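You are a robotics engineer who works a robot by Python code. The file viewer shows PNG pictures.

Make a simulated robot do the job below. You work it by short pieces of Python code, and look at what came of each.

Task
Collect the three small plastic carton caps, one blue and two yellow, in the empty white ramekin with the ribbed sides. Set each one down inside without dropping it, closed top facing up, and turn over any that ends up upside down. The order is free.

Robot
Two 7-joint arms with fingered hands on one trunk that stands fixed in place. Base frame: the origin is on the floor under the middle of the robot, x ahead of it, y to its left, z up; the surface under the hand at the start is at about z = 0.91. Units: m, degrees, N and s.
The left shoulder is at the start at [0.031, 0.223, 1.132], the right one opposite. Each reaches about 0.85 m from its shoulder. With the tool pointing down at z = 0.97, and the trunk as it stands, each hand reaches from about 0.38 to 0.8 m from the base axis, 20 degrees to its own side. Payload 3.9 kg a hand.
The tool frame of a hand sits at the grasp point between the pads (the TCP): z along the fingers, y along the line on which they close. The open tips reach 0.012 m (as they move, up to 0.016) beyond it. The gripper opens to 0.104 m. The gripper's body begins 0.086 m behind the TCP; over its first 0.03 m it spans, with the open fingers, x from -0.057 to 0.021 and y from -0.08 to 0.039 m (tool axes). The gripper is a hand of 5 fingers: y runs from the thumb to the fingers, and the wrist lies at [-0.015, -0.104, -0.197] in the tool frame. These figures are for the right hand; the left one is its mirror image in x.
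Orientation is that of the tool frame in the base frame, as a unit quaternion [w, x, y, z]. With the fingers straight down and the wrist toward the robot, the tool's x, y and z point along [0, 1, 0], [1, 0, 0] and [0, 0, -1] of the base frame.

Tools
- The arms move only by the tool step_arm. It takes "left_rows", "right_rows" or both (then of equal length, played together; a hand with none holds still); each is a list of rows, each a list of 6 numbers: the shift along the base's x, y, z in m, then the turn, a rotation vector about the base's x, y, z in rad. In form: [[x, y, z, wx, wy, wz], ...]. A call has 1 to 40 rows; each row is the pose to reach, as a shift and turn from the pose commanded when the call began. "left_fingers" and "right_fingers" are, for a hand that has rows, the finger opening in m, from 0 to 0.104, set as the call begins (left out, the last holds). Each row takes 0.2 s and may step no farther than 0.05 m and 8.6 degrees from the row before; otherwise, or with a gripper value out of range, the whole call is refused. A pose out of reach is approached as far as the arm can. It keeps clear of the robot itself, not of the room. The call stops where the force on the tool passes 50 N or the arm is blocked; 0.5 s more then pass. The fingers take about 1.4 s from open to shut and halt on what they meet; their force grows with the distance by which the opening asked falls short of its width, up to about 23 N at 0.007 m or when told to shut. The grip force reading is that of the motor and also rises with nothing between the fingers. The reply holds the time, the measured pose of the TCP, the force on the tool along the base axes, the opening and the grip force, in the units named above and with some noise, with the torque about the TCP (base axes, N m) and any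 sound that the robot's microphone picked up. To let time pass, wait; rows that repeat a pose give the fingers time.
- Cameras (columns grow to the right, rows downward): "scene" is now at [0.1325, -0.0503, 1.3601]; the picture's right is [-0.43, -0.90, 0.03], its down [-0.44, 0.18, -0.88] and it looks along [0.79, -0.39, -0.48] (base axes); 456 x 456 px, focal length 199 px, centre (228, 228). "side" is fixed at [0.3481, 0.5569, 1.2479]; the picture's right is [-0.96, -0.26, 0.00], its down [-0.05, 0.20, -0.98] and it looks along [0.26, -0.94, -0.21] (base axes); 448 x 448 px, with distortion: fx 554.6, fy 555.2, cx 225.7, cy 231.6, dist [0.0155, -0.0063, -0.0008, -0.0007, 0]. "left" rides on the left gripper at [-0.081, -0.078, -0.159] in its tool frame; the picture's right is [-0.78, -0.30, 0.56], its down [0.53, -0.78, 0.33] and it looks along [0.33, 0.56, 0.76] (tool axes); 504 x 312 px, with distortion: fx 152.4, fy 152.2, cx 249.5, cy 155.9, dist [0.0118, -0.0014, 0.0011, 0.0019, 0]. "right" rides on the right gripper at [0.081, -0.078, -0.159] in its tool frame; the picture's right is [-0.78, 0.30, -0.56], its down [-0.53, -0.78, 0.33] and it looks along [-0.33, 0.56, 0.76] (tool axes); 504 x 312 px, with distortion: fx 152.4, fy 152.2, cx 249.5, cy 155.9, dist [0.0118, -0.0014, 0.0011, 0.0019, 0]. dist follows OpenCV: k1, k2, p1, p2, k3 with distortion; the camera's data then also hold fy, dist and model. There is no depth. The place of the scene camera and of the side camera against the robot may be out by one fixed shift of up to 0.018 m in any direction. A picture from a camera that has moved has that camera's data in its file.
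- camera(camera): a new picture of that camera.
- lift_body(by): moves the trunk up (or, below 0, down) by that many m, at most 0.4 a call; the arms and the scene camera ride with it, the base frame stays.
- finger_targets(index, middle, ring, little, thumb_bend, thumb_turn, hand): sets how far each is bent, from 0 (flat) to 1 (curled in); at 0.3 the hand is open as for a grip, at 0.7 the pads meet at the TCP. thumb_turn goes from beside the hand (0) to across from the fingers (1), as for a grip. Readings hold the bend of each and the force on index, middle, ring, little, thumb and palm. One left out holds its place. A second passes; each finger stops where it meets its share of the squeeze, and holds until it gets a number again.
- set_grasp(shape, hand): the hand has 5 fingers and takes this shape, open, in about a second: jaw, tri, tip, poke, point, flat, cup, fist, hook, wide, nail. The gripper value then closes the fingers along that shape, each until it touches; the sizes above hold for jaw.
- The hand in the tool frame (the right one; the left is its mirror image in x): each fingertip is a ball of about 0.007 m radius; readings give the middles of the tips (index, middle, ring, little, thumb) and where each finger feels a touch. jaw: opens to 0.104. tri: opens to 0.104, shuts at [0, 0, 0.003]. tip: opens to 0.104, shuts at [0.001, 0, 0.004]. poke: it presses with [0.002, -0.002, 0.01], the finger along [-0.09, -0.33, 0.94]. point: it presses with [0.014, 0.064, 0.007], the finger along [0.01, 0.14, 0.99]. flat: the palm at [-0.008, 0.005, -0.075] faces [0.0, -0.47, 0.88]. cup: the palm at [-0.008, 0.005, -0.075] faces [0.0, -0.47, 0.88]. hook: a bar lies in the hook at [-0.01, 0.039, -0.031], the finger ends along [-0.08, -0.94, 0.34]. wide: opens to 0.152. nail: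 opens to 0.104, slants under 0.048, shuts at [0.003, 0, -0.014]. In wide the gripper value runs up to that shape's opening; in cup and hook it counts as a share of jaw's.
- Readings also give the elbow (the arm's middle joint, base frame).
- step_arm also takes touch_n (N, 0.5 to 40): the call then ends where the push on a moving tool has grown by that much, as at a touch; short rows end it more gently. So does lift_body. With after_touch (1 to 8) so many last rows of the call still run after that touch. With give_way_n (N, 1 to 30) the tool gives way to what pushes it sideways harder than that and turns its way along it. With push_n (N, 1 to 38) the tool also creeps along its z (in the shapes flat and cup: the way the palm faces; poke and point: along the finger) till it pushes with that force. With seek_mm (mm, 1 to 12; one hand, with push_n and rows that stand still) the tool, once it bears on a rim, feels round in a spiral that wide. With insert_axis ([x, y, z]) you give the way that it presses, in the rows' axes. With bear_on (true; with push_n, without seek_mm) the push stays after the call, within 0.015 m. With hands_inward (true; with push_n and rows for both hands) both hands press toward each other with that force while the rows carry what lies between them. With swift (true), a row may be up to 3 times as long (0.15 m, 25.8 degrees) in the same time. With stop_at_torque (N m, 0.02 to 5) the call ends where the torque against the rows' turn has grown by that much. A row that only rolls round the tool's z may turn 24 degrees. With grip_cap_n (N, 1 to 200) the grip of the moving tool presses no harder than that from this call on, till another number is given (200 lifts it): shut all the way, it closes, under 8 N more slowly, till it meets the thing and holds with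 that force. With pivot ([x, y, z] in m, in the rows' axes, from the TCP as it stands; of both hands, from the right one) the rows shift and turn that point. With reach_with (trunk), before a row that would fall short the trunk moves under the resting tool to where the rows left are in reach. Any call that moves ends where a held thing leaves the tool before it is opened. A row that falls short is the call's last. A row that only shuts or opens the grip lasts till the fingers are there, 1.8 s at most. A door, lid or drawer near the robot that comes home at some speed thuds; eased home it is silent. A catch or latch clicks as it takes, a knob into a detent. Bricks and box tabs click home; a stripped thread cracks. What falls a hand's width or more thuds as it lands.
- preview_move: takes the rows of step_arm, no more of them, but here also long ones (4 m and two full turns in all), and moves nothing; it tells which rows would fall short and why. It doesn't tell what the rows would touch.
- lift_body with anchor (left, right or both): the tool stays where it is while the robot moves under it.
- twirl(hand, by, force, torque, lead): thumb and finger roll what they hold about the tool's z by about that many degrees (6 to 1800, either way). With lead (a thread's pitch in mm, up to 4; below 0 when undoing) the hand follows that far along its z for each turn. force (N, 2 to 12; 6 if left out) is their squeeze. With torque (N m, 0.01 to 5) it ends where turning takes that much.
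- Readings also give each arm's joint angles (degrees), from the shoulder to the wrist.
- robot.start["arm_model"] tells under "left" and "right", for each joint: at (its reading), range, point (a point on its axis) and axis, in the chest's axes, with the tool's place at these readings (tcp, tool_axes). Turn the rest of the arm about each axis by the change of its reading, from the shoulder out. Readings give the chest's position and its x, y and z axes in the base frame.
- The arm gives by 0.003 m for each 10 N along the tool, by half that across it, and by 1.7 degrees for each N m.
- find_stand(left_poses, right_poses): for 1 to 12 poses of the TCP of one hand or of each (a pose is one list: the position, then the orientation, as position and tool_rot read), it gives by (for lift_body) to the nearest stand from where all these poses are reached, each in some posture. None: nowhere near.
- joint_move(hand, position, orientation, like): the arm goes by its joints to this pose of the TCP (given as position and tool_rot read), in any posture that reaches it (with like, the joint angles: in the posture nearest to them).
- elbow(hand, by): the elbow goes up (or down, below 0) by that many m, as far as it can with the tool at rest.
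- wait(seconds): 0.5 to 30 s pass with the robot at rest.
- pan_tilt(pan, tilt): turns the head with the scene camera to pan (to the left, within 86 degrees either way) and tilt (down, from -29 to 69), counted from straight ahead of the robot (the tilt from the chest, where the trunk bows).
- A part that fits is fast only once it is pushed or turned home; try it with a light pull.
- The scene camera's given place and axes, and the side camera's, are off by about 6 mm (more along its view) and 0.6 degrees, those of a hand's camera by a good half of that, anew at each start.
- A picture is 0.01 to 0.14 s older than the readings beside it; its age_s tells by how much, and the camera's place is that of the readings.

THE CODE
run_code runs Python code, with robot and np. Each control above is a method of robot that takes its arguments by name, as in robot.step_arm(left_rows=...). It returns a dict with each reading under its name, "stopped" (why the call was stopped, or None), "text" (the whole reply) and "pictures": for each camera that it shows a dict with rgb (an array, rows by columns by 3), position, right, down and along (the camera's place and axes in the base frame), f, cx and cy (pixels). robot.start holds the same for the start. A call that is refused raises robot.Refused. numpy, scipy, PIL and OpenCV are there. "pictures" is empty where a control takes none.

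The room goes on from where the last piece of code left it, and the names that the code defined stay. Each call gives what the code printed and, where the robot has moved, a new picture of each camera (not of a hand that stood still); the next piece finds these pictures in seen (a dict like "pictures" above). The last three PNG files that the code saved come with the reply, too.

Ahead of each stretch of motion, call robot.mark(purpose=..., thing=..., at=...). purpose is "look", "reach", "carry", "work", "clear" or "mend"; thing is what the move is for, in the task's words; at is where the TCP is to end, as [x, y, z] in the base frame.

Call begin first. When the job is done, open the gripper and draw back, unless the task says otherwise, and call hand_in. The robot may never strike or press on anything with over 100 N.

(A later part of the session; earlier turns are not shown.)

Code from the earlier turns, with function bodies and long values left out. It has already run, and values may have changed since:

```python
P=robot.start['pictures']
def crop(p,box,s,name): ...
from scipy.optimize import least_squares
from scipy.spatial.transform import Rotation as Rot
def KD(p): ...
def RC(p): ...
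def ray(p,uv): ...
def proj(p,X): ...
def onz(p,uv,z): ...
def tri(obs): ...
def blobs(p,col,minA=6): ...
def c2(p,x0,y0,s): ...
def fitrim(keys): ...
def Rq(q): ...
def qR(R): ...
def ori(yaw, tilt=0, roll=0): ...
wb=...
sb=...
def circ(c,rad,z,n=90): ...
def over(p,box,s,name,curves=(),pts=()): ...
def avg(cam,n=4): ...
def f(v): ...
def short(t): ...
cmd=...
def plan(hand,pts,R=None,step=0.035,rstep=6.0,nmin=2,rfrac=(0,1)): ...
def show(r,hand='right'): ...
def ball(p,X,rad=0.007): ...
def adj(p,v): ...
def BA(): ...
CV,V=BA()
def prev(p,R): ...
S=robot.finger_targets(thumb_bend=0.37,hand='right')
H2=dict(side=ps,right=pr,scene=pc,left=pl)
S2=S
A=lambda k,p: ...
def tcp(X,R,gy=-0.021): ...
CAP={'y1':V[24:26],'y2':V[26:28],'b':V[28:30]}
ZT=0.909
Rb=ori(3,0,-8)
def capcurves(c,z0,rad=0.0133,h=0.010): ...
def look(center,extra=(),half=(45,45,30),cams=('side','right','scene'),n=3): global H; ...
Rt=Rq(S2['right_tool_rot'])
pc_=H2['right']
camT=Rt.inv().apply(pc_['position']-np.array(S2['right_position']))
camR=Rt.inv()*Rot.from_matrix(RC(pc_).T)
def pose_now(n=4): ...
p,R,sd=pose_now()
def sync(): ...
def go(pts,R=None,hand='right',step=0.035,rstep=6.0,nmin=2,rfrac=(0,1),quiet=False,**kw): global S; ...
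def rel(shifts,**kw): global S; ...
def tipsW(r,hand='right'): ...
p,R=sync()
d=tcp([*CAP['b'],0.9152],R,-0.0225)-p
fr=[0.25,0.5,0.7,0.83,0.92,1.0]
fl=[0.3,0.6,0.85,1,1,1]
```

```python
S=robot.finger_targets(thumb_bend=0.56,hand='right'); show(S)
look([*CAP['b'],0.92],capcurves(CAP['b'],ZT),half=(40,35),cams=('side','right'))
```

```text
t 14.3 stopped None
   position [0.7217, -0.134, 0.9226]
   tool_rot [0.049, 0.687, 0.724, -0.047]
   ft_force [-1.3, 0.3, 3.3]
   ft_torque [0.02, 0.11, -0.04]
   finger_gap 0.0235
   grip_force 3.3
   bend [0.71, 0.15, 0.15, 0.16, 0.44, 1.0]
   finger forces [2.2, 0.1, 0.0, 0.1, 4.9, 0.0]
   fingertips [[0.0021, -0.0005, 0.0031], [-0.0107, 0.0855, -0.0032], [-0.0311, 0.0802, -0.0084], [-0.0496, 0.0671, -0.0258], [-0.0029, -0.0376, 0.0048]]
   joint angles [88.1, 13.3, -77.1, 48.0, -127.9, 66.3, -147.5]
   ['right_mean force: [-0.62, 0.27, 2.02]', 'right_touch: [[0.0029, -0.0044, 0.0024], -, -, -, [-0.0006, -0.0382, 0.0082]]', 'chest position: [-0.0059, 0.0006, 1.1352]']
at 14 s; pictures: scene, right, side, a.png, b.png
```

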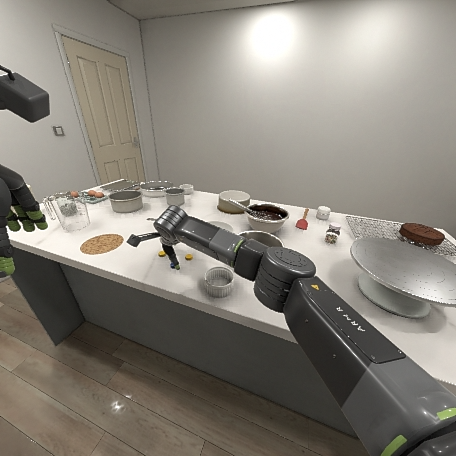

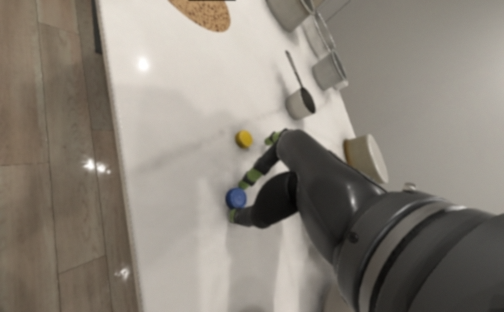

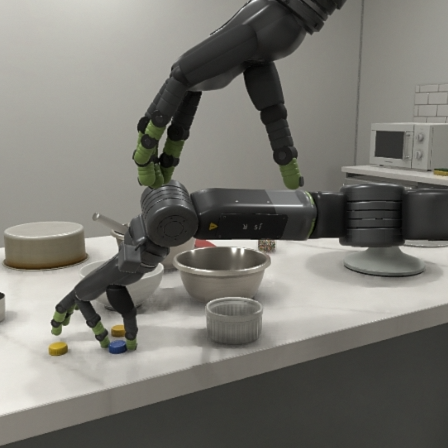

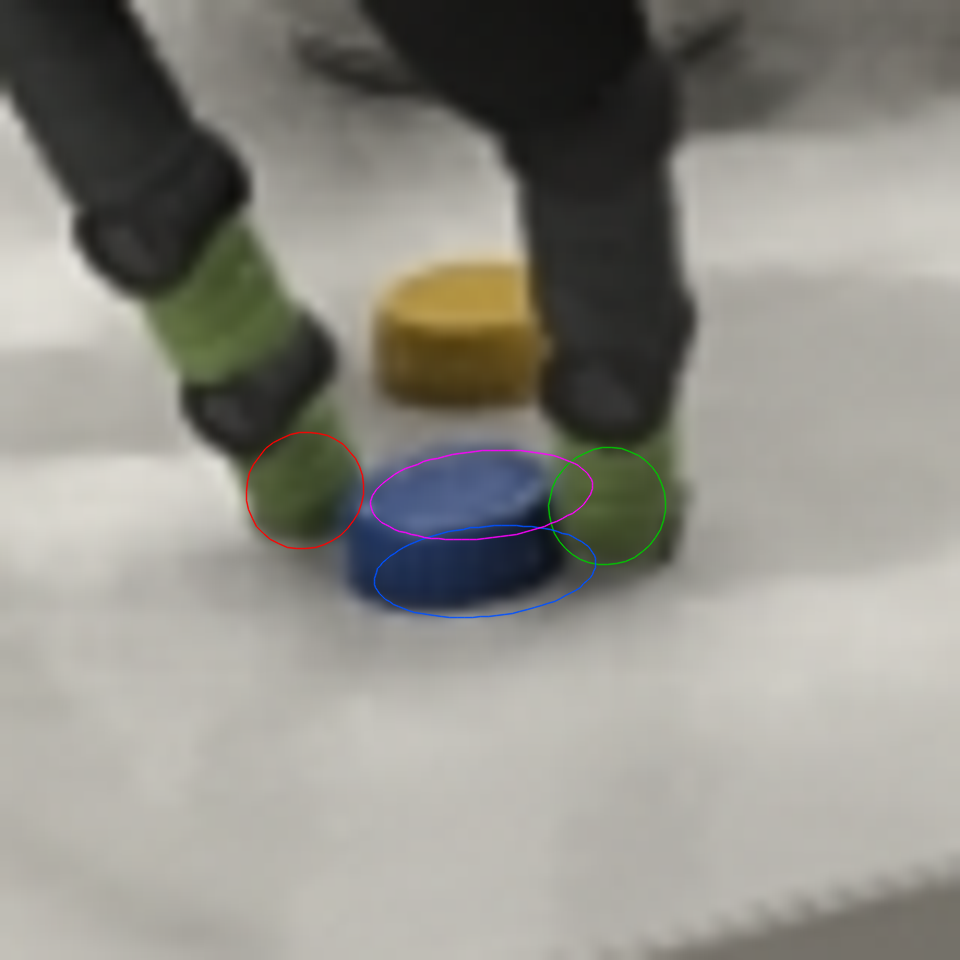

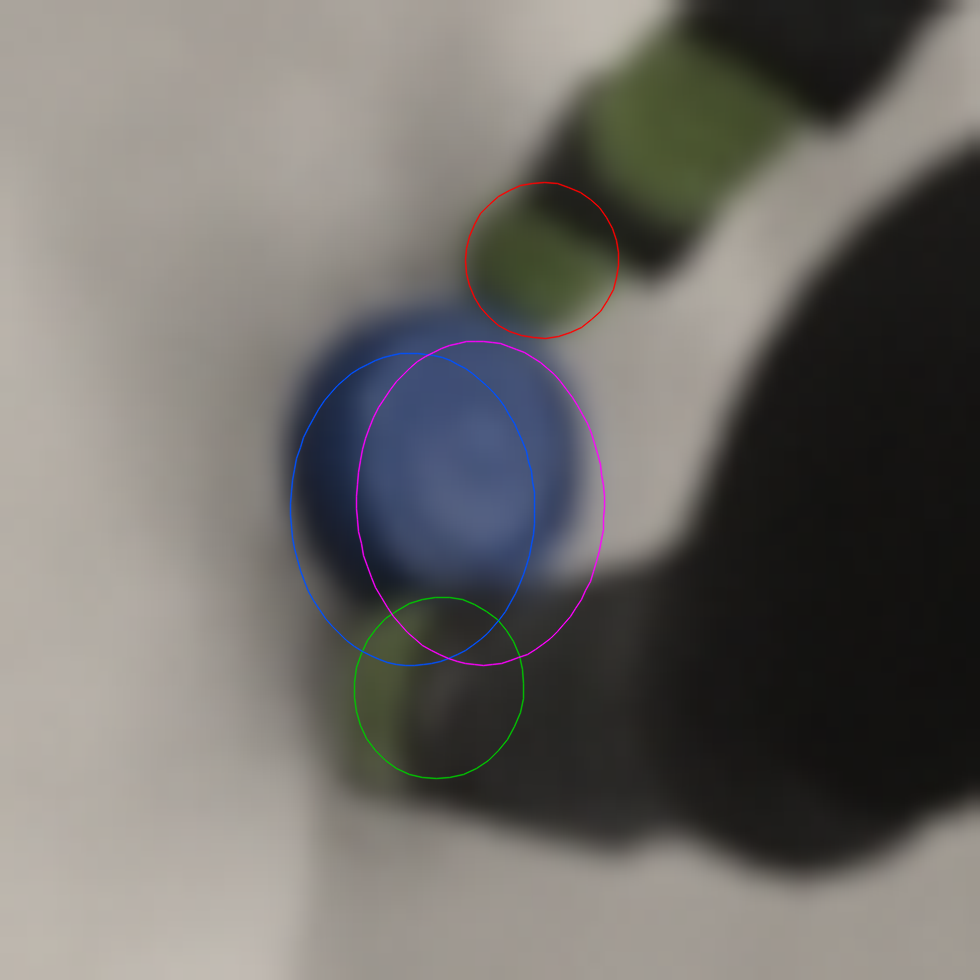

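```python
RAM=V[31:33].copy()
robot.mark(purpose="carry",thing="blue carton cap",at=[0.577,-0.246,0.927])
rel([[0,0,z] for z in (0.003,0.009,0.018,0.03,0.042,0.05)])
p,R=sync(); G=p+R.apply([0,-0.019,0.005])
look(G,[],half=(40,35),cams=('side','right'))
```

```text
t 16.0 stopped None
   position [0.7246, -0.1341, 0.9716]
   tool_rot [0.049, 0.687, 0.724, -0.045]
   ft_force [0.0, 0.2, -0.2]
   ft_torque [-0.01, 0.0, -0.05]
   finger_gap 0.0231
   grip_force 2.8
   bend [0.71, 0.15, 0.15, 0.16, 0.44, 1.0]
   finger forces [2.3, 0.0, 0.1, 0.0, 2.5, 0.0]
   fingertips [[0.0021, -0.0005, 0.0031], [-0.0107, 0.0855, -0.0032], [-0.0311, 0.0802, -0.0084], [-0.0496, 0.0671, -0.0258], [-0.0029, -0.0376, 0.0048]]
   joint angles [92.5, 12.7, -76.1, 46.9, -125.5, 69.9, -149.7]
   ['right_touch: [[0.0029, -0.0053, 0.0036], -, -, -, [-0.0019, -0.0309, 0.0037]]', "right joints allow a turn about the tool's z of: [40.0, -10.0]", 'chest position: [-0.0053, 0.0005, 1.1352]']
   settled [ 0.7232 -0.1326  0.9683]
at 16 s; pictures: scene, right, side, a.png, b.png
```

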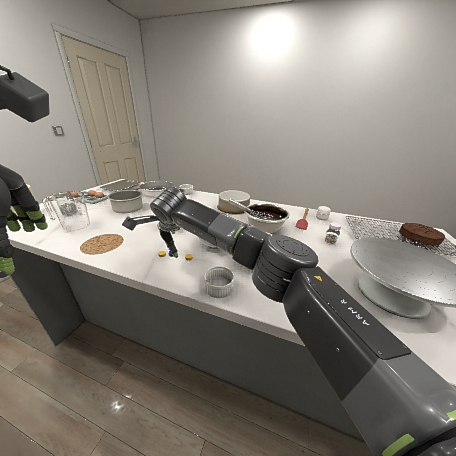

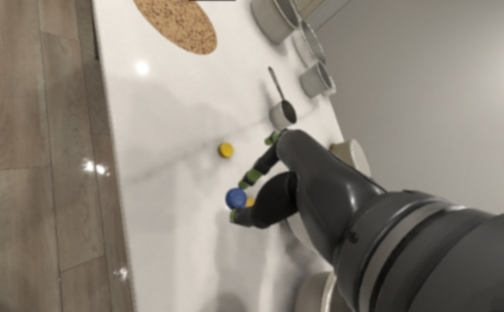

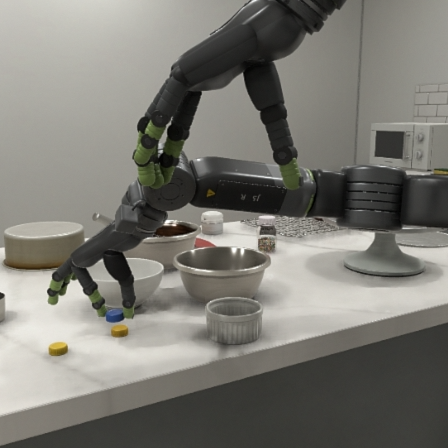

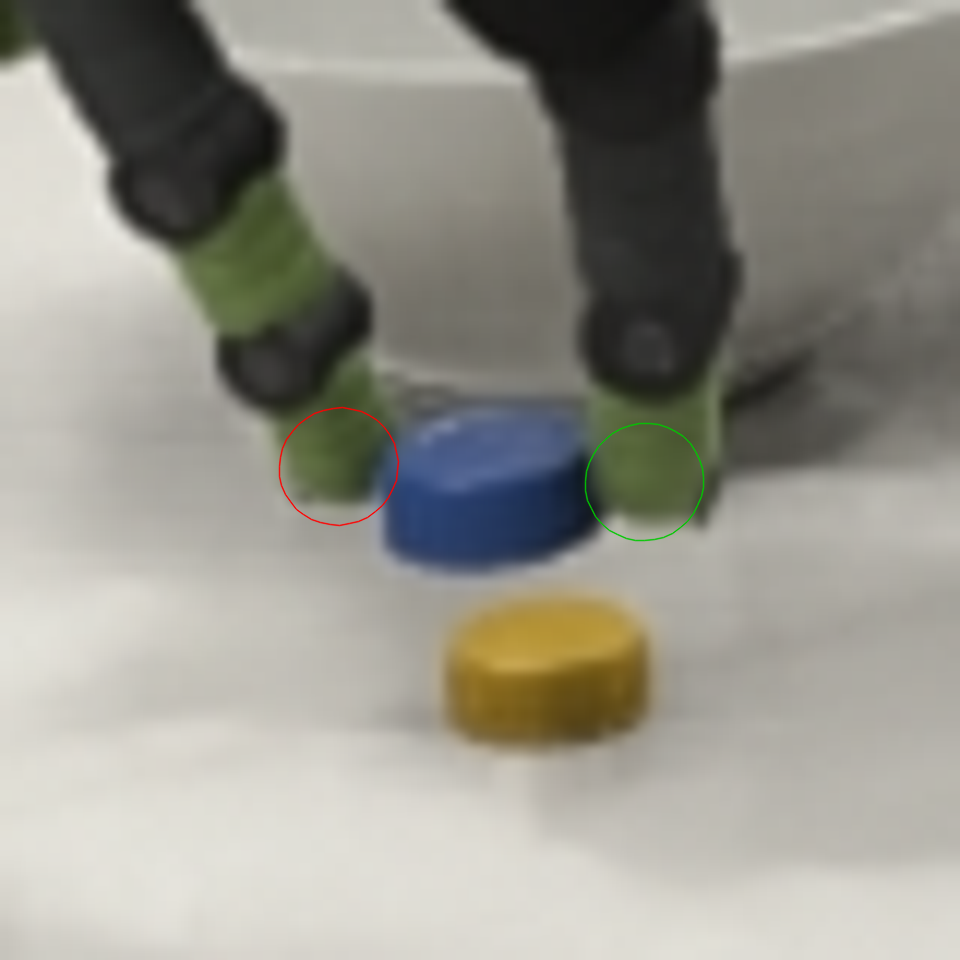

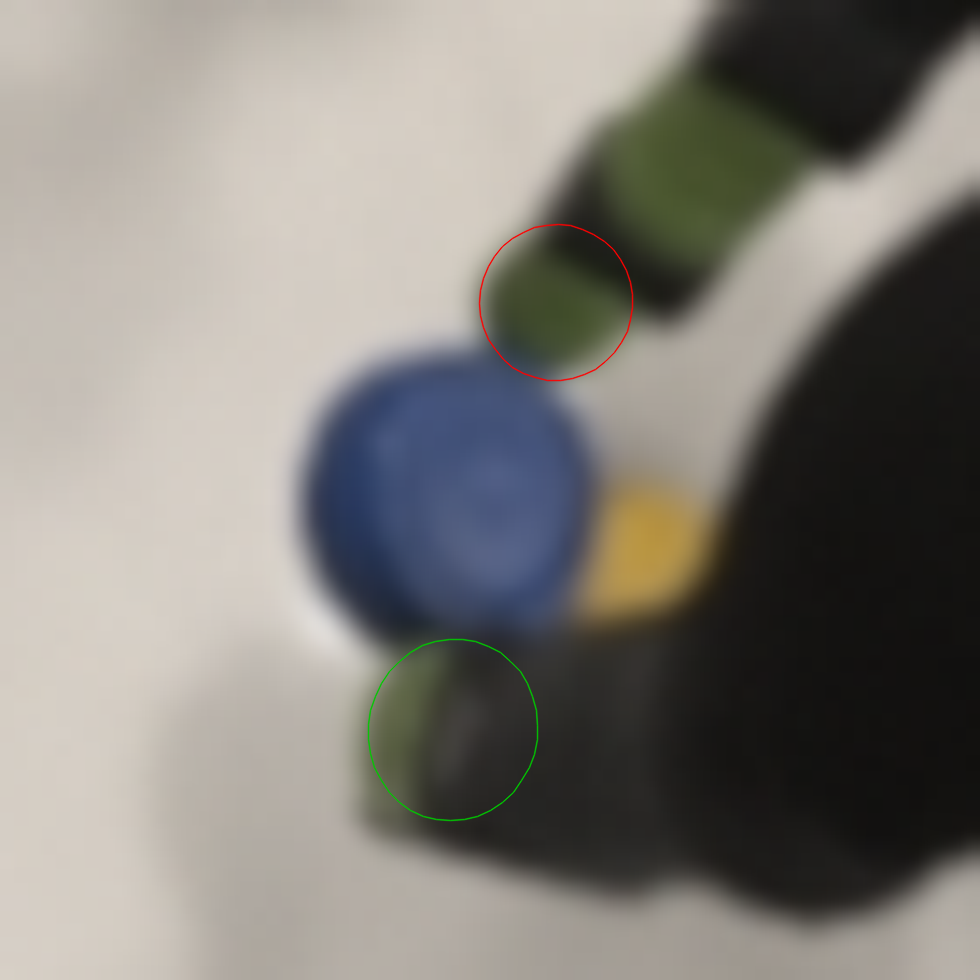

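```python
GC=np.array([0.0005,-0.018,0.007])
def dirv(a): return np.array([np.cos(np.radians(a)),np.sin(np.radians(a))])
Rp=ori(18,2,-8)
pb=RAM+0.012*dirv(-72)
end=np.r_[pb,0.974]-Rp.apply(GC)
p,R=sync()
go([p+(end-p)*0.45+[0,0.005,0.018],end],Rp,step=0.03)
RZ=0.9535
def ramcurves(c=None):
    c=RAM if c is None else c
    return [circ(c,.045,RZ),circ(c,.041,RZ),circ(c,.037,0.915)]
look([*RAM,0.955],ramcurves(),half=(60,65,30))
```

```text
9 rows; aim [ 0.5718 -0.2422  0.9816]
t 18.4 stopped None
   position [0.5713, -0.2443, 0.9852]
   tool_rot [0.068, 0.586, 0.807, -0.028]
   ft_force [0.0, 0.2, 0.1]
   ft_torque [-0.01, 0.02, -0.02]
   finger_gap 0.0231
   grip_force 1.8
   bend [0.71, 0.15, 0.15, 0.16, 0.44, 1.0]
   finger forces [2.4, 0.0, 0.1, 0.1, 2.4, 0.0]
   fingertips [[0.0021, -0.0005, 0.0031], [-0.0107, 0.0855, -0.0032], [-0.0311, 0.0802, -0.0084], [-0.0496, 0.0671, -0.0258], [-0.0034, -0.038, 0.004]]
   joint angles [87.3, 52.4, -72.2, 101.1, -117.4, 71.9, -151.9]
   ['right_touch: [[0.0014, -0.005, 0.0029], -, -, -, [-0.0018, -0.0316, 0.0047]]', "right joints allow a turn about the tool's z of: [170.0, -10.0]", 'chest position: [-0.0068, -0.001, 1.1327]']
   settled [ 0.5692 -0.2438  0.9839]
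at 18 s; pictures: scene, right, side, a.png, b.png, c.png
```

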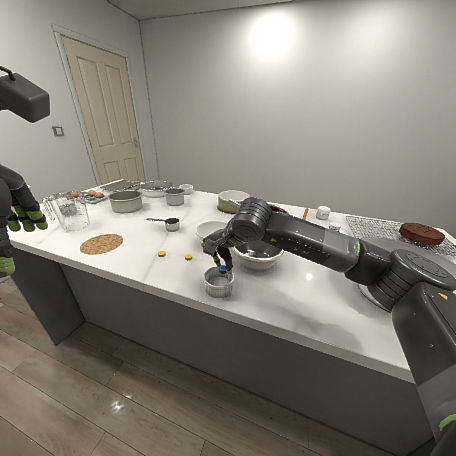

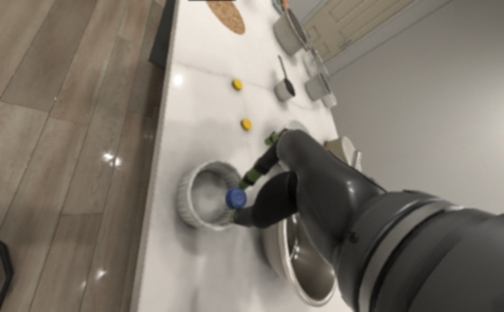

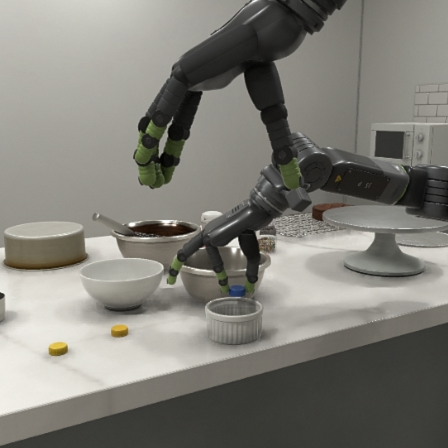

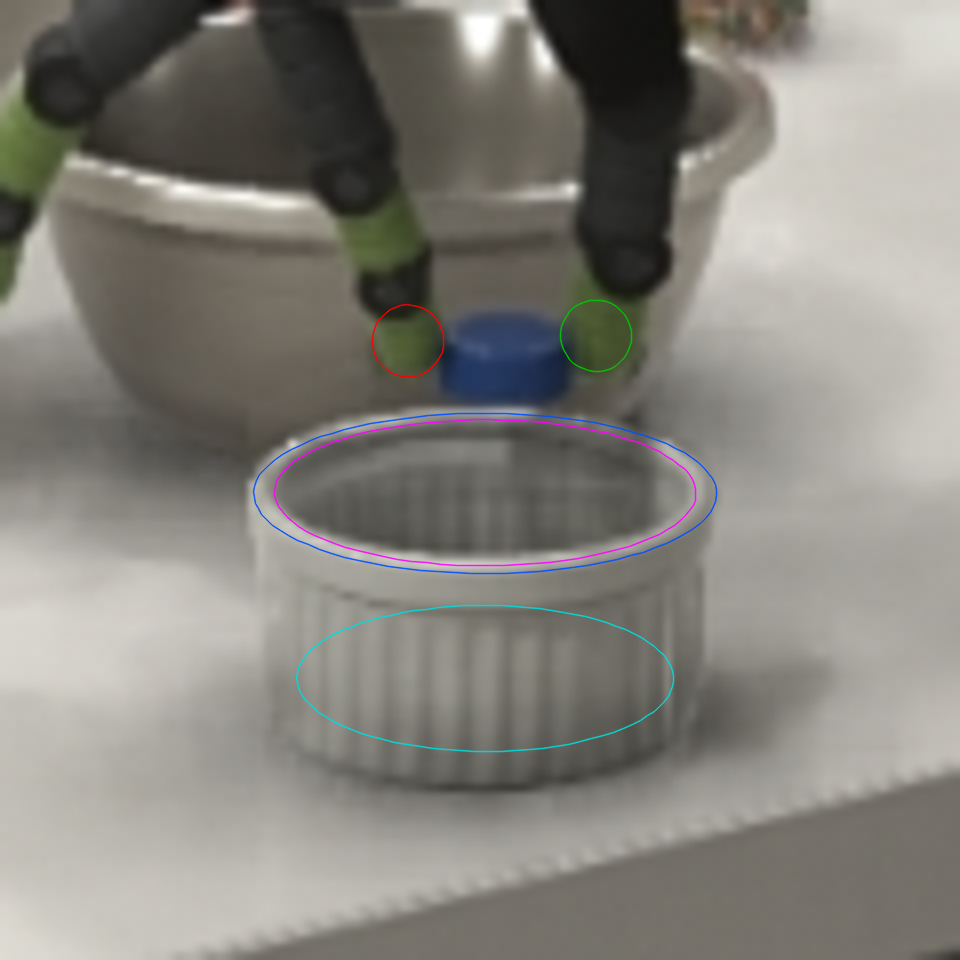

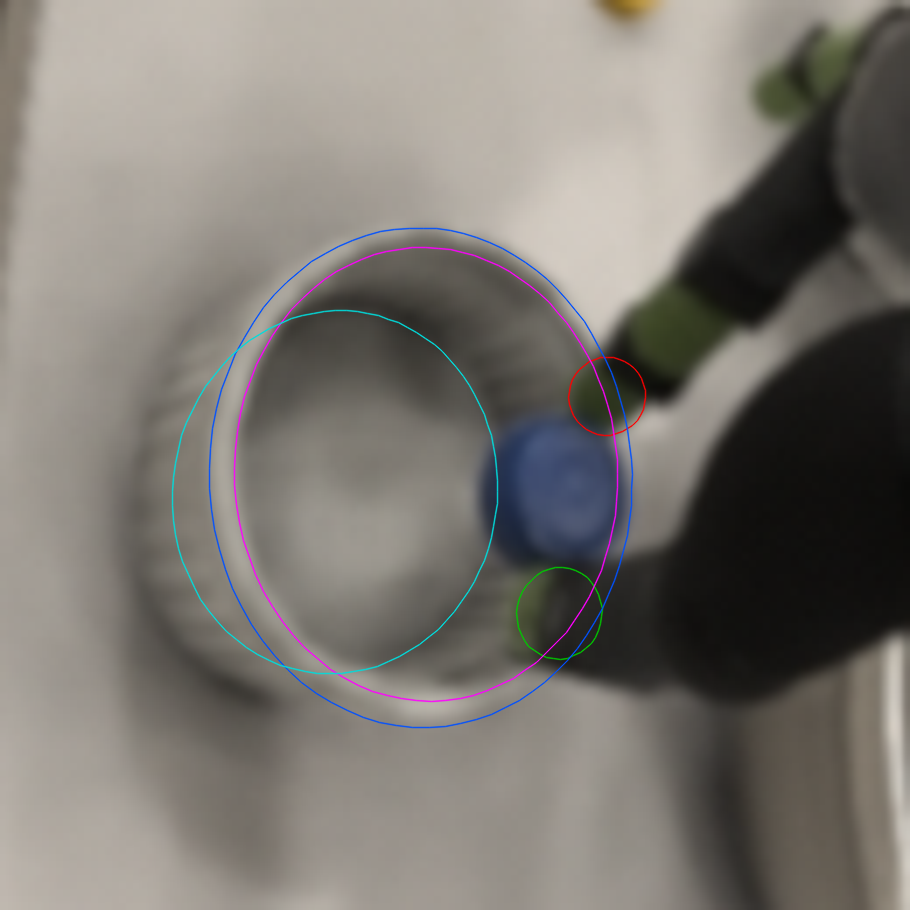

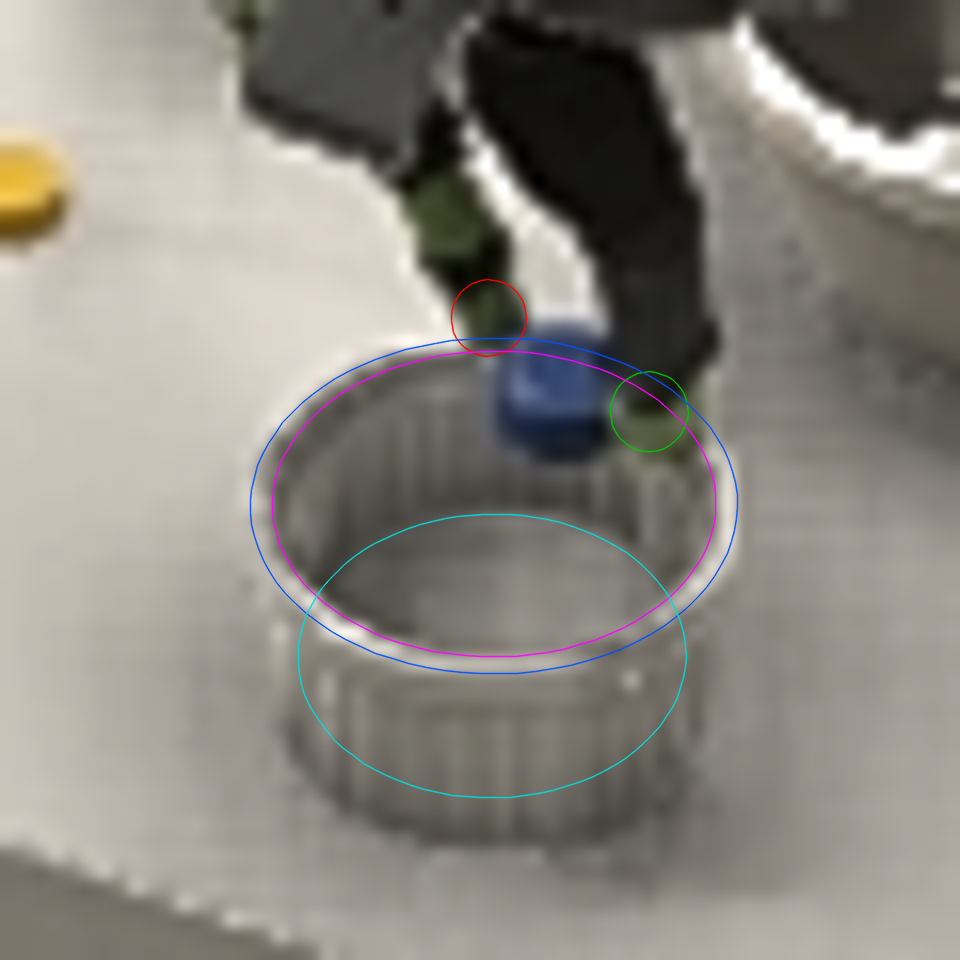

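```python
p,R=sync()
IDX=[((0.002,-0.0005,0.003),0.0065),((0.0035,0.0055,-0.011),0.008),((0.006,0.0137,-0.036),0.009),((0.010,0.028,-0.072),0.009)]
THB=[((-0.003,-0.0385,0.004),0.0078),((-0.001,-0.042,-0.014),0.0088),((0.003,-0.042,-0.046),0.0095)]
for k,hf,nm in (('side',50,'a.png'),('right',55,'b.png'),('scene',25,'c.png')):
    q=A(k,H[k]); u,v=proj(q,p+R.apply([0,-0.015,-0.02]))[0].round().astype(int)
    over(q,(u-hf,v-hf,u+hf,v+hf),int(500/hf),nm,[ball(q,p+R.apply(c),r_) for c,r_ in IDX+THB])
Pc={k:A(k,P[k]) for k in P}
sb['side']=[(173,260),(190,251),(222,247),(255,251),(271,261),(255,272),(222,276),(190,272)]
wb['side']=[(80,270),(98,261),(125,258),(152,261),(164,268),(150,277),(120,280),(92,278)]
cs={'side':[(323,214),(345,208),(390,206),(440,209),(400,229),(350,223)],'scene':[(350,250),(358,240),(385,238),(436,256),(436,301),(400,292),(365,272)]}
FIT={}
for nm,d,x0 in (('white',wb,[.76,-.3,.98,.07]),('steel',sb,[.62,-.41,.98,.09]),('cake stand',cs,[.42,-.62,1.02,.14])):
    def f(v): return [np.min(np.linalg.norm(proj(Pc[k],circ(v[:2],v[3],v[2],720))-uv,axis=1)) for k in d for uv in d[k]]
    s=least_squares(f,x0,x_scale=0.005,diff_step=1e-3); FIT[nm]=s.x; print(nm,s.x.round(3),np.sqrt(np.mean(s.fun**2)).round(2))
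print('elbow',S['right_elbow'],'wrist',(p+R.apply([-0.015,-0.104,-0.197])).round(3))
```

```text
white [ 0.775 -0.313  0.978  0.074] 0.8
steel [ 0.621 -0.412  0.977  0.094] 0.87
cake stand [ 0.317 -0.706  1.023  0.141] 1.18
elbow [0.2461, -0.4696, 1.1132] wrist [ 0.459 -0.266  1.177]
at 18 s; pictures: a.png, b.png, c.png
```

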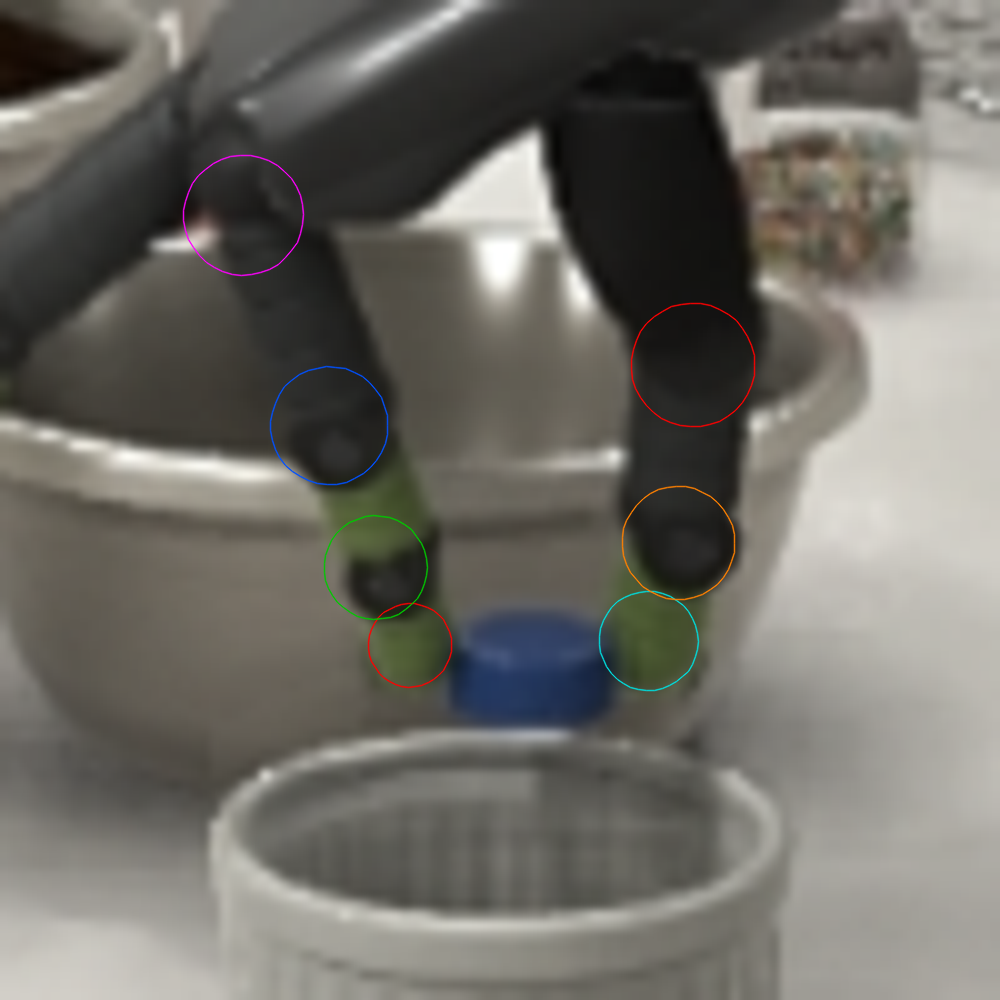

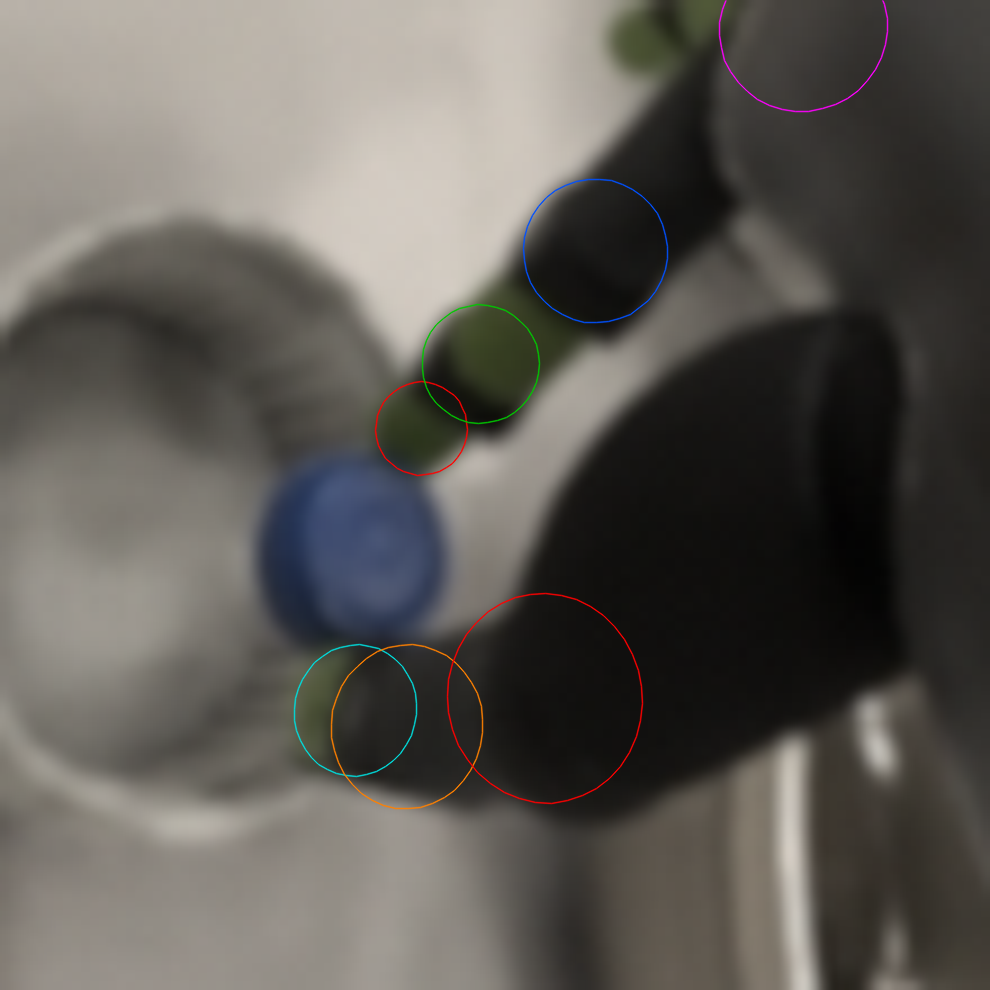

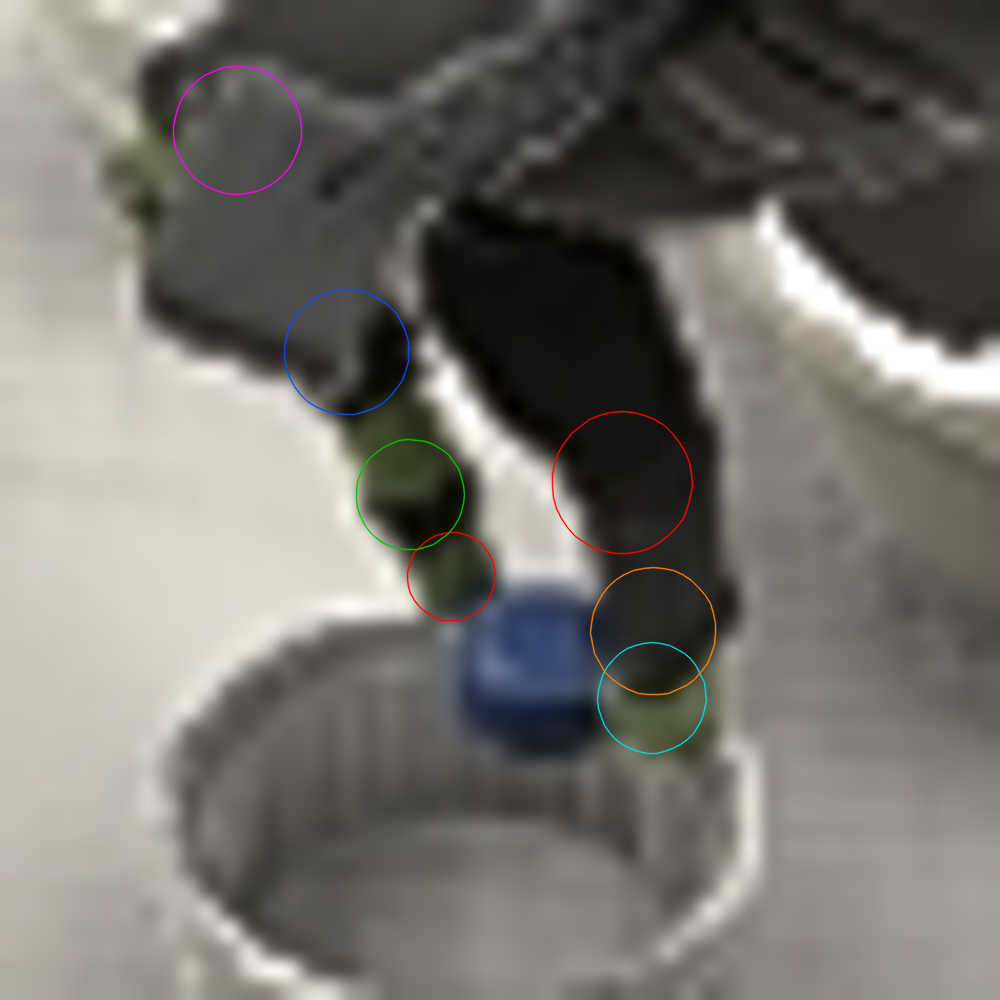

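```python
IDX=[((0.002,-0.0005,0.003),0.0065),((0.0035,0.0048,-0.011),0.008),((0.006,0.0135,-0.036),0.009),((0.010,0.028,-0.072),0.009)]
def thb(o): return [((-0.003,-0.0450-o,0.009),0.003),((-0.003,-0.0385-o,0.004),0.0078),((-0.002,-0.043-o*0.5,-0.014),0.0088),((0.0,-0.043,-0.046),0.0095)]
def samp(ch,n=8):
    X=[];r_=[]
    for (a,ra),(b,rb) in zip(ch[:-1],ch[1:]):
        for t in np.linspace(0,1,n): X.append(np.array(a)*(1-t)+np.array(b)*t); r_.append(ra*(1-t)+rb*t)
    return np.array(X),np.array(r_)
wz=np.linspace(0.915,0.953,39); wr=np.interp(wz,[0.915,0.944,0.946,0.953],[0.037,0.0388,0.0402,0.041])
def clear_wall(capxy,R,o=0.003,zc=0.921,others=()):
    p=np.r_[capxy,zc]-R.apply(GC); out=[]; oc=[]
    for ch in (IDX,thb(o)):
        X,r_=samp(ch); W=p+R.apply(X); rad=np.hypot(*(W[:,:2]-RAM).T)
        d=np.hypot(wr[None]-rad[:,None],wz[None]-W[:,2:3]).min(1)*np.where((W[:,2]<0.953)&(rad>np.interp(W[:,2],wz,wr)),-1,1)-r_
        out.append(d.min())
        for c in others:
            h=np.maximum(np.hypot(*(W[:,:2]-c).T)-0.013,0); oc.append((np.hypot(h,np.maximum(W[:,2]-0.925,0))-r_).min())
    return np.round(np.array(out+oc)*1000,1)
for roll,side in ((-8,-1),(-14,-1),(-20,-1),(10,1),(15,1),(20,1)):
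  for tilt in (0,3):
    Rr=ori(0,tilt,roll); res=[]
    for v in (0.012,0.015,0.017,0.019,0.021):
        best=max(((clear_wall(RAM+[u,side*v],Rr).min(),u) for u in np.arange(-0.006,0.0061,0.001)))
        res.append((v,float(best[0]),round(best[1],3)))
    print(roll,tilt,res)
```

```text
-8 0 [(0.012, 1.6, np.float64(0.002)), (0.015, 0.6, np.float64(0.002)), (0.017, -0.1, np.float64(0.003)), (0.019, -1.0, np.float64(0.003)), (0.021, -2.0, np.float64(0.004))]
-8 3 [(0.012, 2.6, np.float64(0.003)), (0.015, 1.6, np.float64(0.004)), (0.017, 1.0, np.float64(0.004)), (0.019, -0.3, np.float64(0.005)), (0.021, -1.1, np.float64(0.005))]
-14 0 [(0.012, 1.2, np.float64(0.001)), (0.015, 0.5, np.float64(0.002)), (0.017, 0.2, np.float64(0.003)), (0.019, -1.0, np.float64(0.004)), (0.021, -1.7, np.float64(0.004))]
-14 3 [(0.012, 2.5, np.float64(0.003)), (0.015, 1.5, np.float64(0.004)), (0.017, 0.9, np.float64(0.004)), (0.019, 0.1, np.float64(0.005)), (0.021, -1.0, np.float64(0.005))]
-20 0 [(0.012, 0.8, np.float64(0.001)), (0.015, 0.3, np.float64(0.002)), (0.017, -0.5, np.float64(0.003)), (0.019, -1.1, np.float64(0.003)), (0.021, -1.7, np.float64(0.004))]
-20 3 [(0.012, 2.1, np.float64(0.002)), (0.015, 1.3, np.float64(0.003)), (0.017, 0.9, np.float64(0.004)), (0.019, 0.0, np.float64(0.005)), (0.021, -1.0, np.float64(0.005))]
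10 0 [(0.012, 2.2, np.float64(0.0)), (0.015, 1.2, np.float64(0.0)), (0.017, 0.4, np.float64(0.0)), (0.019, -0.5, np.float64(0.0)), (0.021, -1.5, np.float64(-0.001))]
10 3 [(0.012, 2.6, np.float64(0.002)), (0.015, 1.7, np.float64(0.001)), (0.017, 1.1, np.float64(0.001)), (0.019, 0.2, np.float64(0.001)), (0.021, -0.8, np.float64(0.001))]
15 0 [(0.012, 2.8, np.float64(0.0)), (0.015, 1.8, np.float64(0.0)), (0.017, 1.0, np.float64(0.0)), (0.019, 0.1, np.float64(0.0)), (0.021, -0.9, np.float64(0.0))]
15 3 [(0.012, 3.4, np.float64(0.002)), (0.015, 2.5, np.float64(0.002)), (0.017, 1.7, np.float64(0.002)), (0.019, 0.9, np.float64(0.001)), (0.021, 0.1, np.float64(0.001))]
20 0 [(0.012, 2.7, np.float64(0.0)), (0.015, 1.9, np.float64(0.001)), (0.017, 1.4, np.float64(0.001)), (0.019, 0.8, np.float64(0.001)), (0.021, -0.2, np.float64(0.001))]
20 3 [(0.012, 3.8, np.float64(0.002)), (0.015, 3.2, np.float64(0.002)), (0.017, 2.5, np.float64(0.002)), (0.019, 1.6, np.float64(0.002)), (0.021, 0.6, np.float64(0.002))]
at 18 s; pictures: none, as the robot has not moved
```

```python
def uvpos(yaw,u,v): return RAM+u*dirv(yaw)+v*dirv(yaw+90)
Rp=ori(18,4,-8)
go([np.r_[uvpos(18,0.003,-0.0145),0.955]-Rp.apply(GC),np.r_[uvpos(18,0.003,-0.015),0.932]-Rp.apply(GC)],Rp,step=0.005,touch_n=2.0,rfrac=(0,0.5))
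p,R=sync(); c=p+R.apply(GC); print('cap',c.round(4),Rot.from_euler('z',-18,degrees=True).apply(np.r_[c[:2]-RAM,0]).round(4),clear_wall(c[:2],R,0,c[2]))
look([*RAM,0.945],ramcurves(),half=(50,65,25))
```

```text
12 rows; aim [ 0.5753 -0.2442  0.9402]
t 21.5 stopped None
   position [0.5774, -0.2459, 0.9408]
   tool_rot [0.077, 0.589, 0.804, -0.012]
   ft_force [0.6, 0.3, 0.7]
   ft_torque [0.0, 0.02, -0.01]
   finger_gap 0.0236
   grip_force 1.4
   bend [0.7, 0.15, 0.15, 0.16, 0.45, 1.0]
   finger forces [2.1, 0.0, 0.0, 0.0, 2.1, 0.0]
   fingertips [[0.0027, 0.0005, 0.0026], [-0.0107, 0.0855, -0.0032], [-0.0311, 0.0802, -0.0084], [-0.0496, 0.0671, -0.0258], [-0.0034, -0.038, 0.004]]
   joint angles [82.1, 53.2, -73.7, 101.2, -123.1, 65.3, -149.3]
   ['right_touch: [[0.002, -0.0052, 0.0033], -, -, -, [-0.0016, -0.0309, 0.0044]]', "right joints allow a turn about the tool's z of: [330.0, -10.0]", 'chest position: [-0.0067, -0.001, 1.1327]']
   settled [ 0.5771 -0.2449  0.9387]
cap [ 0.5606 -0.2507  0.9304] [ 0.0044 -0.0161  0.    ] [3.8 4. ]
at 22 s; pictures: scene, right, side, a.png, b.png, c.png
```

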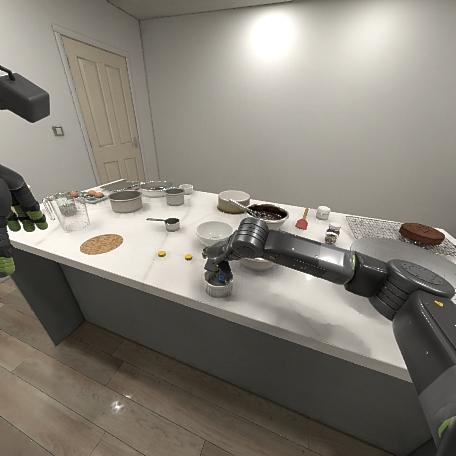

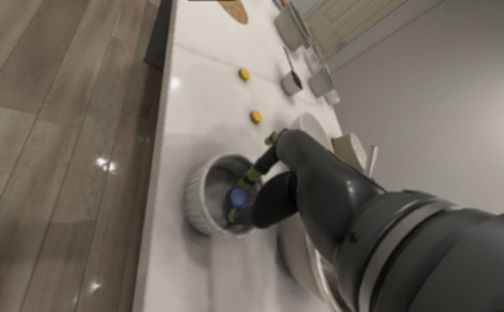

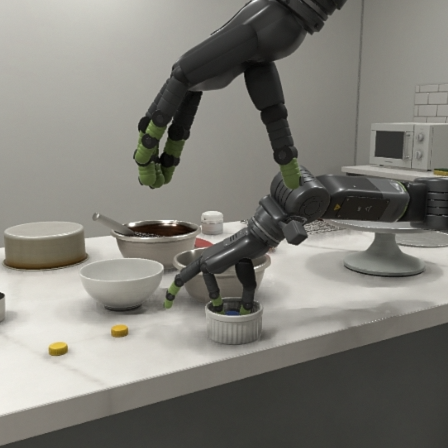

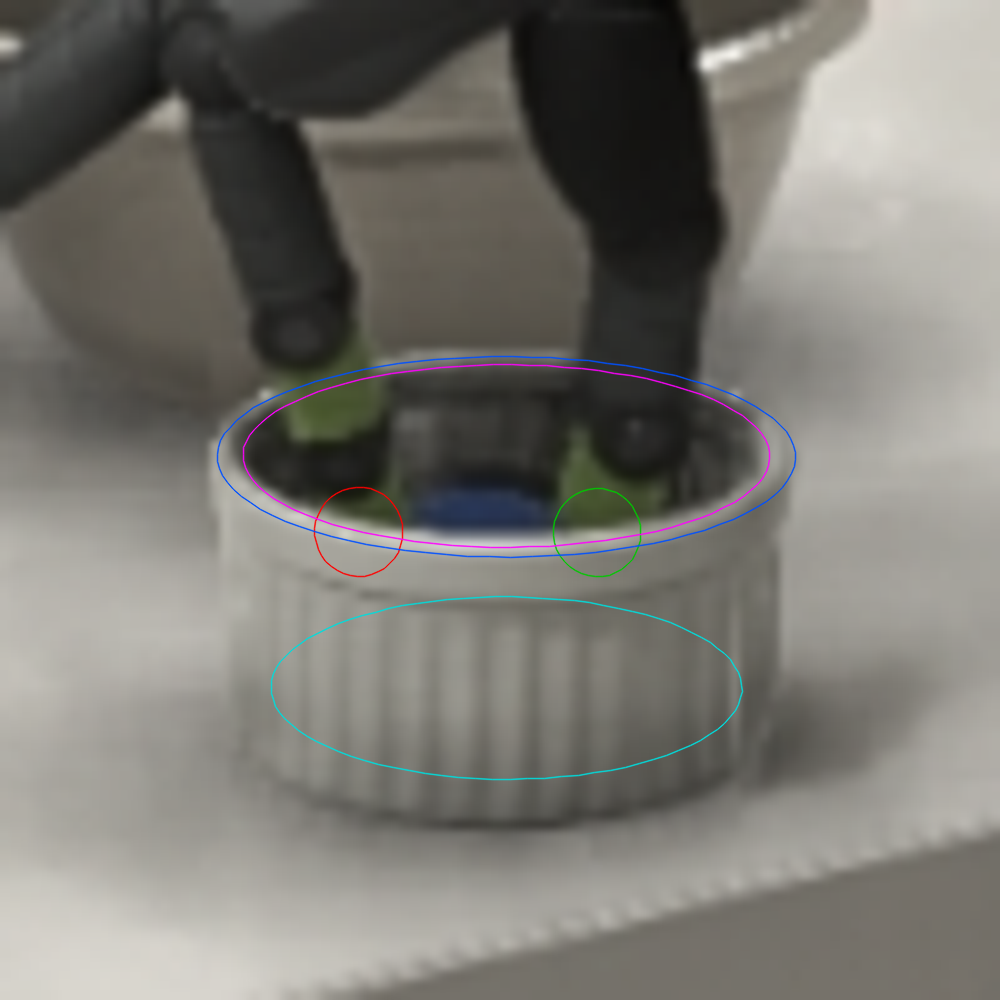

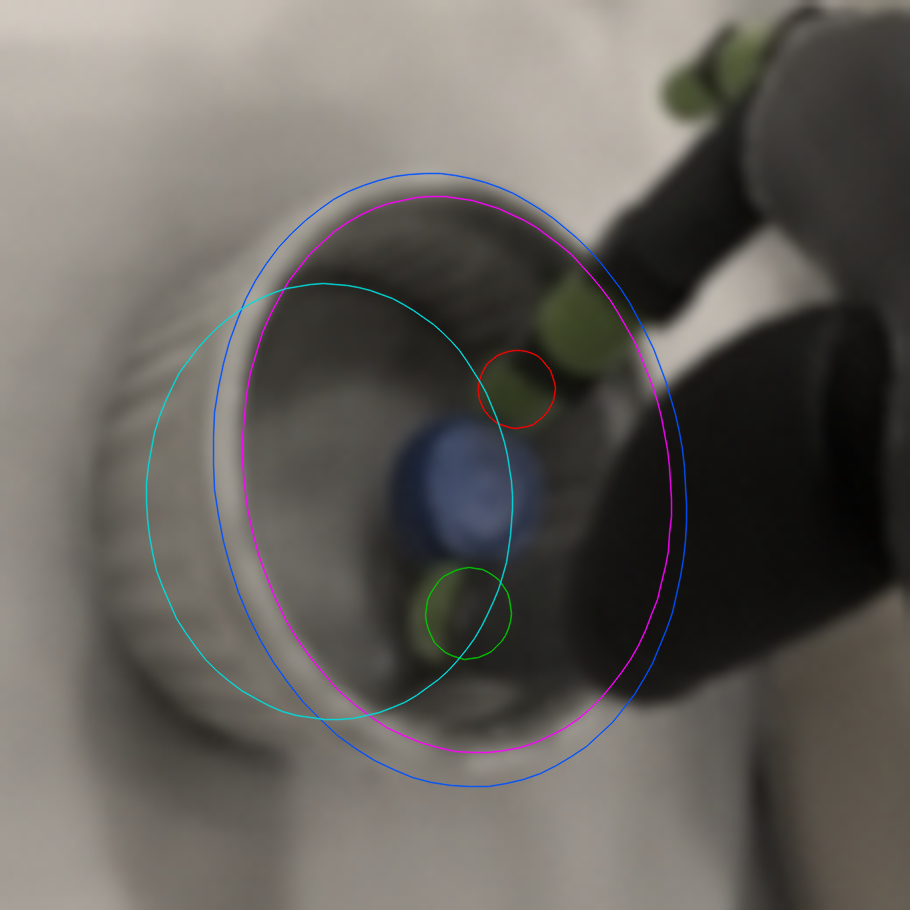

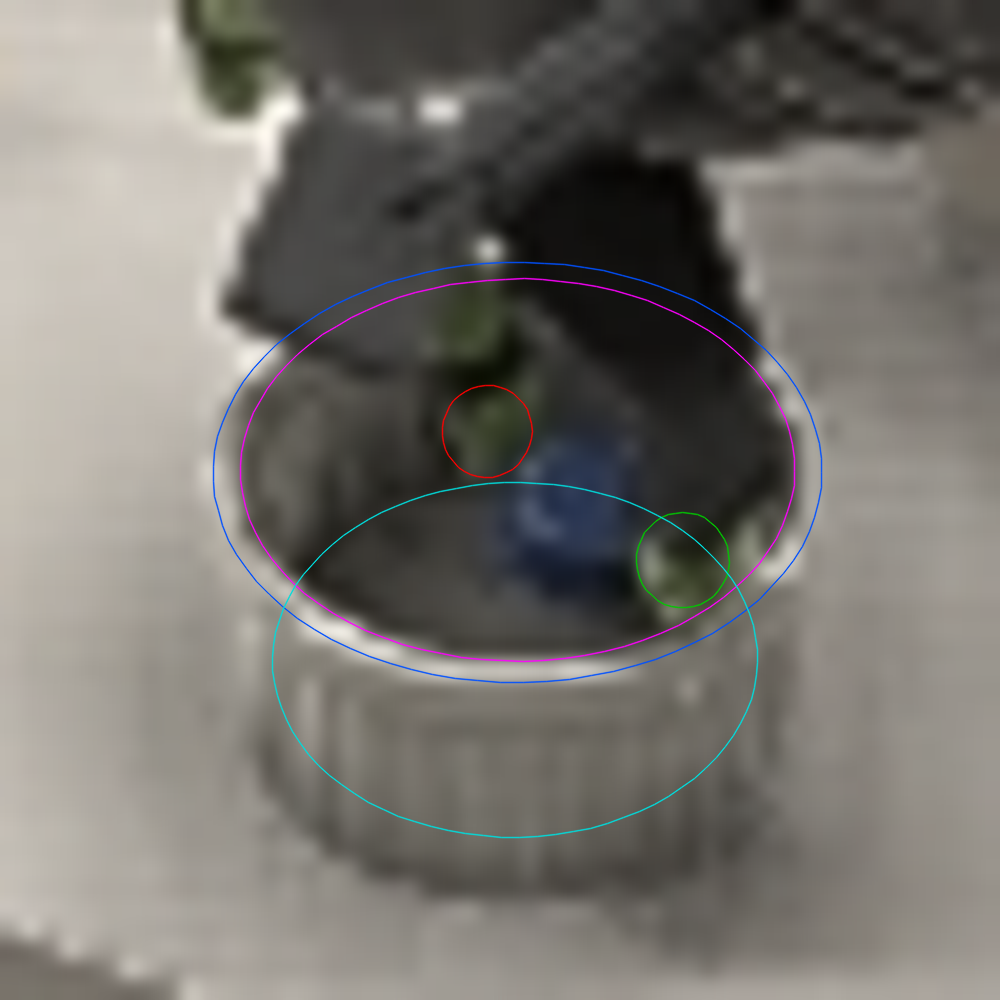

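```python
d=np.r_[-0.0015*dirv(108),0]
rel([d*min(1,(i+1)/3)+[0,0,-z] for i,z in enumerate((0.003,0.0055,0.0075,0.009,0.0105,0.012,0.0135,0.015))],touch_n=1.5)
p,R=sync(); c=p+R.apply(GC); print('cap',c.round(4),Rot.from_euler('z',-18,degrees=True).apply(np.r_[c[:2]-RAM,0]).round(4),clear_wall(c[:2],R,0,c[2]))
look([*RAM,0.945],ramcurves(),half=(50,65,25))
```

```text
t 23.0 stopped stopped in row 5 (right hand): the force on the tool changed by as much as was asked; the commanded pose now lies on the row's line, as far along as the tool got
   position [0.5784, -0.2454, 0.9324]
   tool_rot [0.077, 0.589, 0.804, -0.013]
   ft_force [0.0, 0.8, 0.7]
   ft_torque [0.0, 0.0, 0.0]
   finger_gap 0.0237
   grip_force 1.8
   bend [0.7, 0.15, 0.15, 0.16, 0.44, 1.0]
   finger forces [1.6, 0.0, 0.0, 0.0, 2.0, 0.1]
   fingertips [[0.0021, 0.0015, 0.0043], [-0.0107, 0.0855, -0.0032], [-0.0311, 0.0802, -0.0084], [-0.0481, 0.0662, -0.0261], [-0.0045, -0.0364, 0.004]]
   joint angles [81.3, 53.1, -74.1, 101.0, -123.7, 64.5, -149.2]
   ['right_touch: [[0.0008, -0.0033, 0.004], -, -, -, [-0.0032, -0.0322, 0.0061]]', "right joints allow a turn about the tool's z of: [330.0, -10.0]", 'chest position: [-0.0067, -0.001, 1.1327]', "stopped in row 5 (right hand): the force on the tool changed by as much as was asked; the commanded pose now lies on the row's line, as far along as the tool got"]
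   settled [ 0.5779 -0.2454  0.9323]
cap [ 0.5614 -0.2512  0.924 ] [ 0.005  -0.0169  0.    ] [1.4 3.1]
at 23 s; pictures: scene, right, side, a.png, b.png, c.png
```

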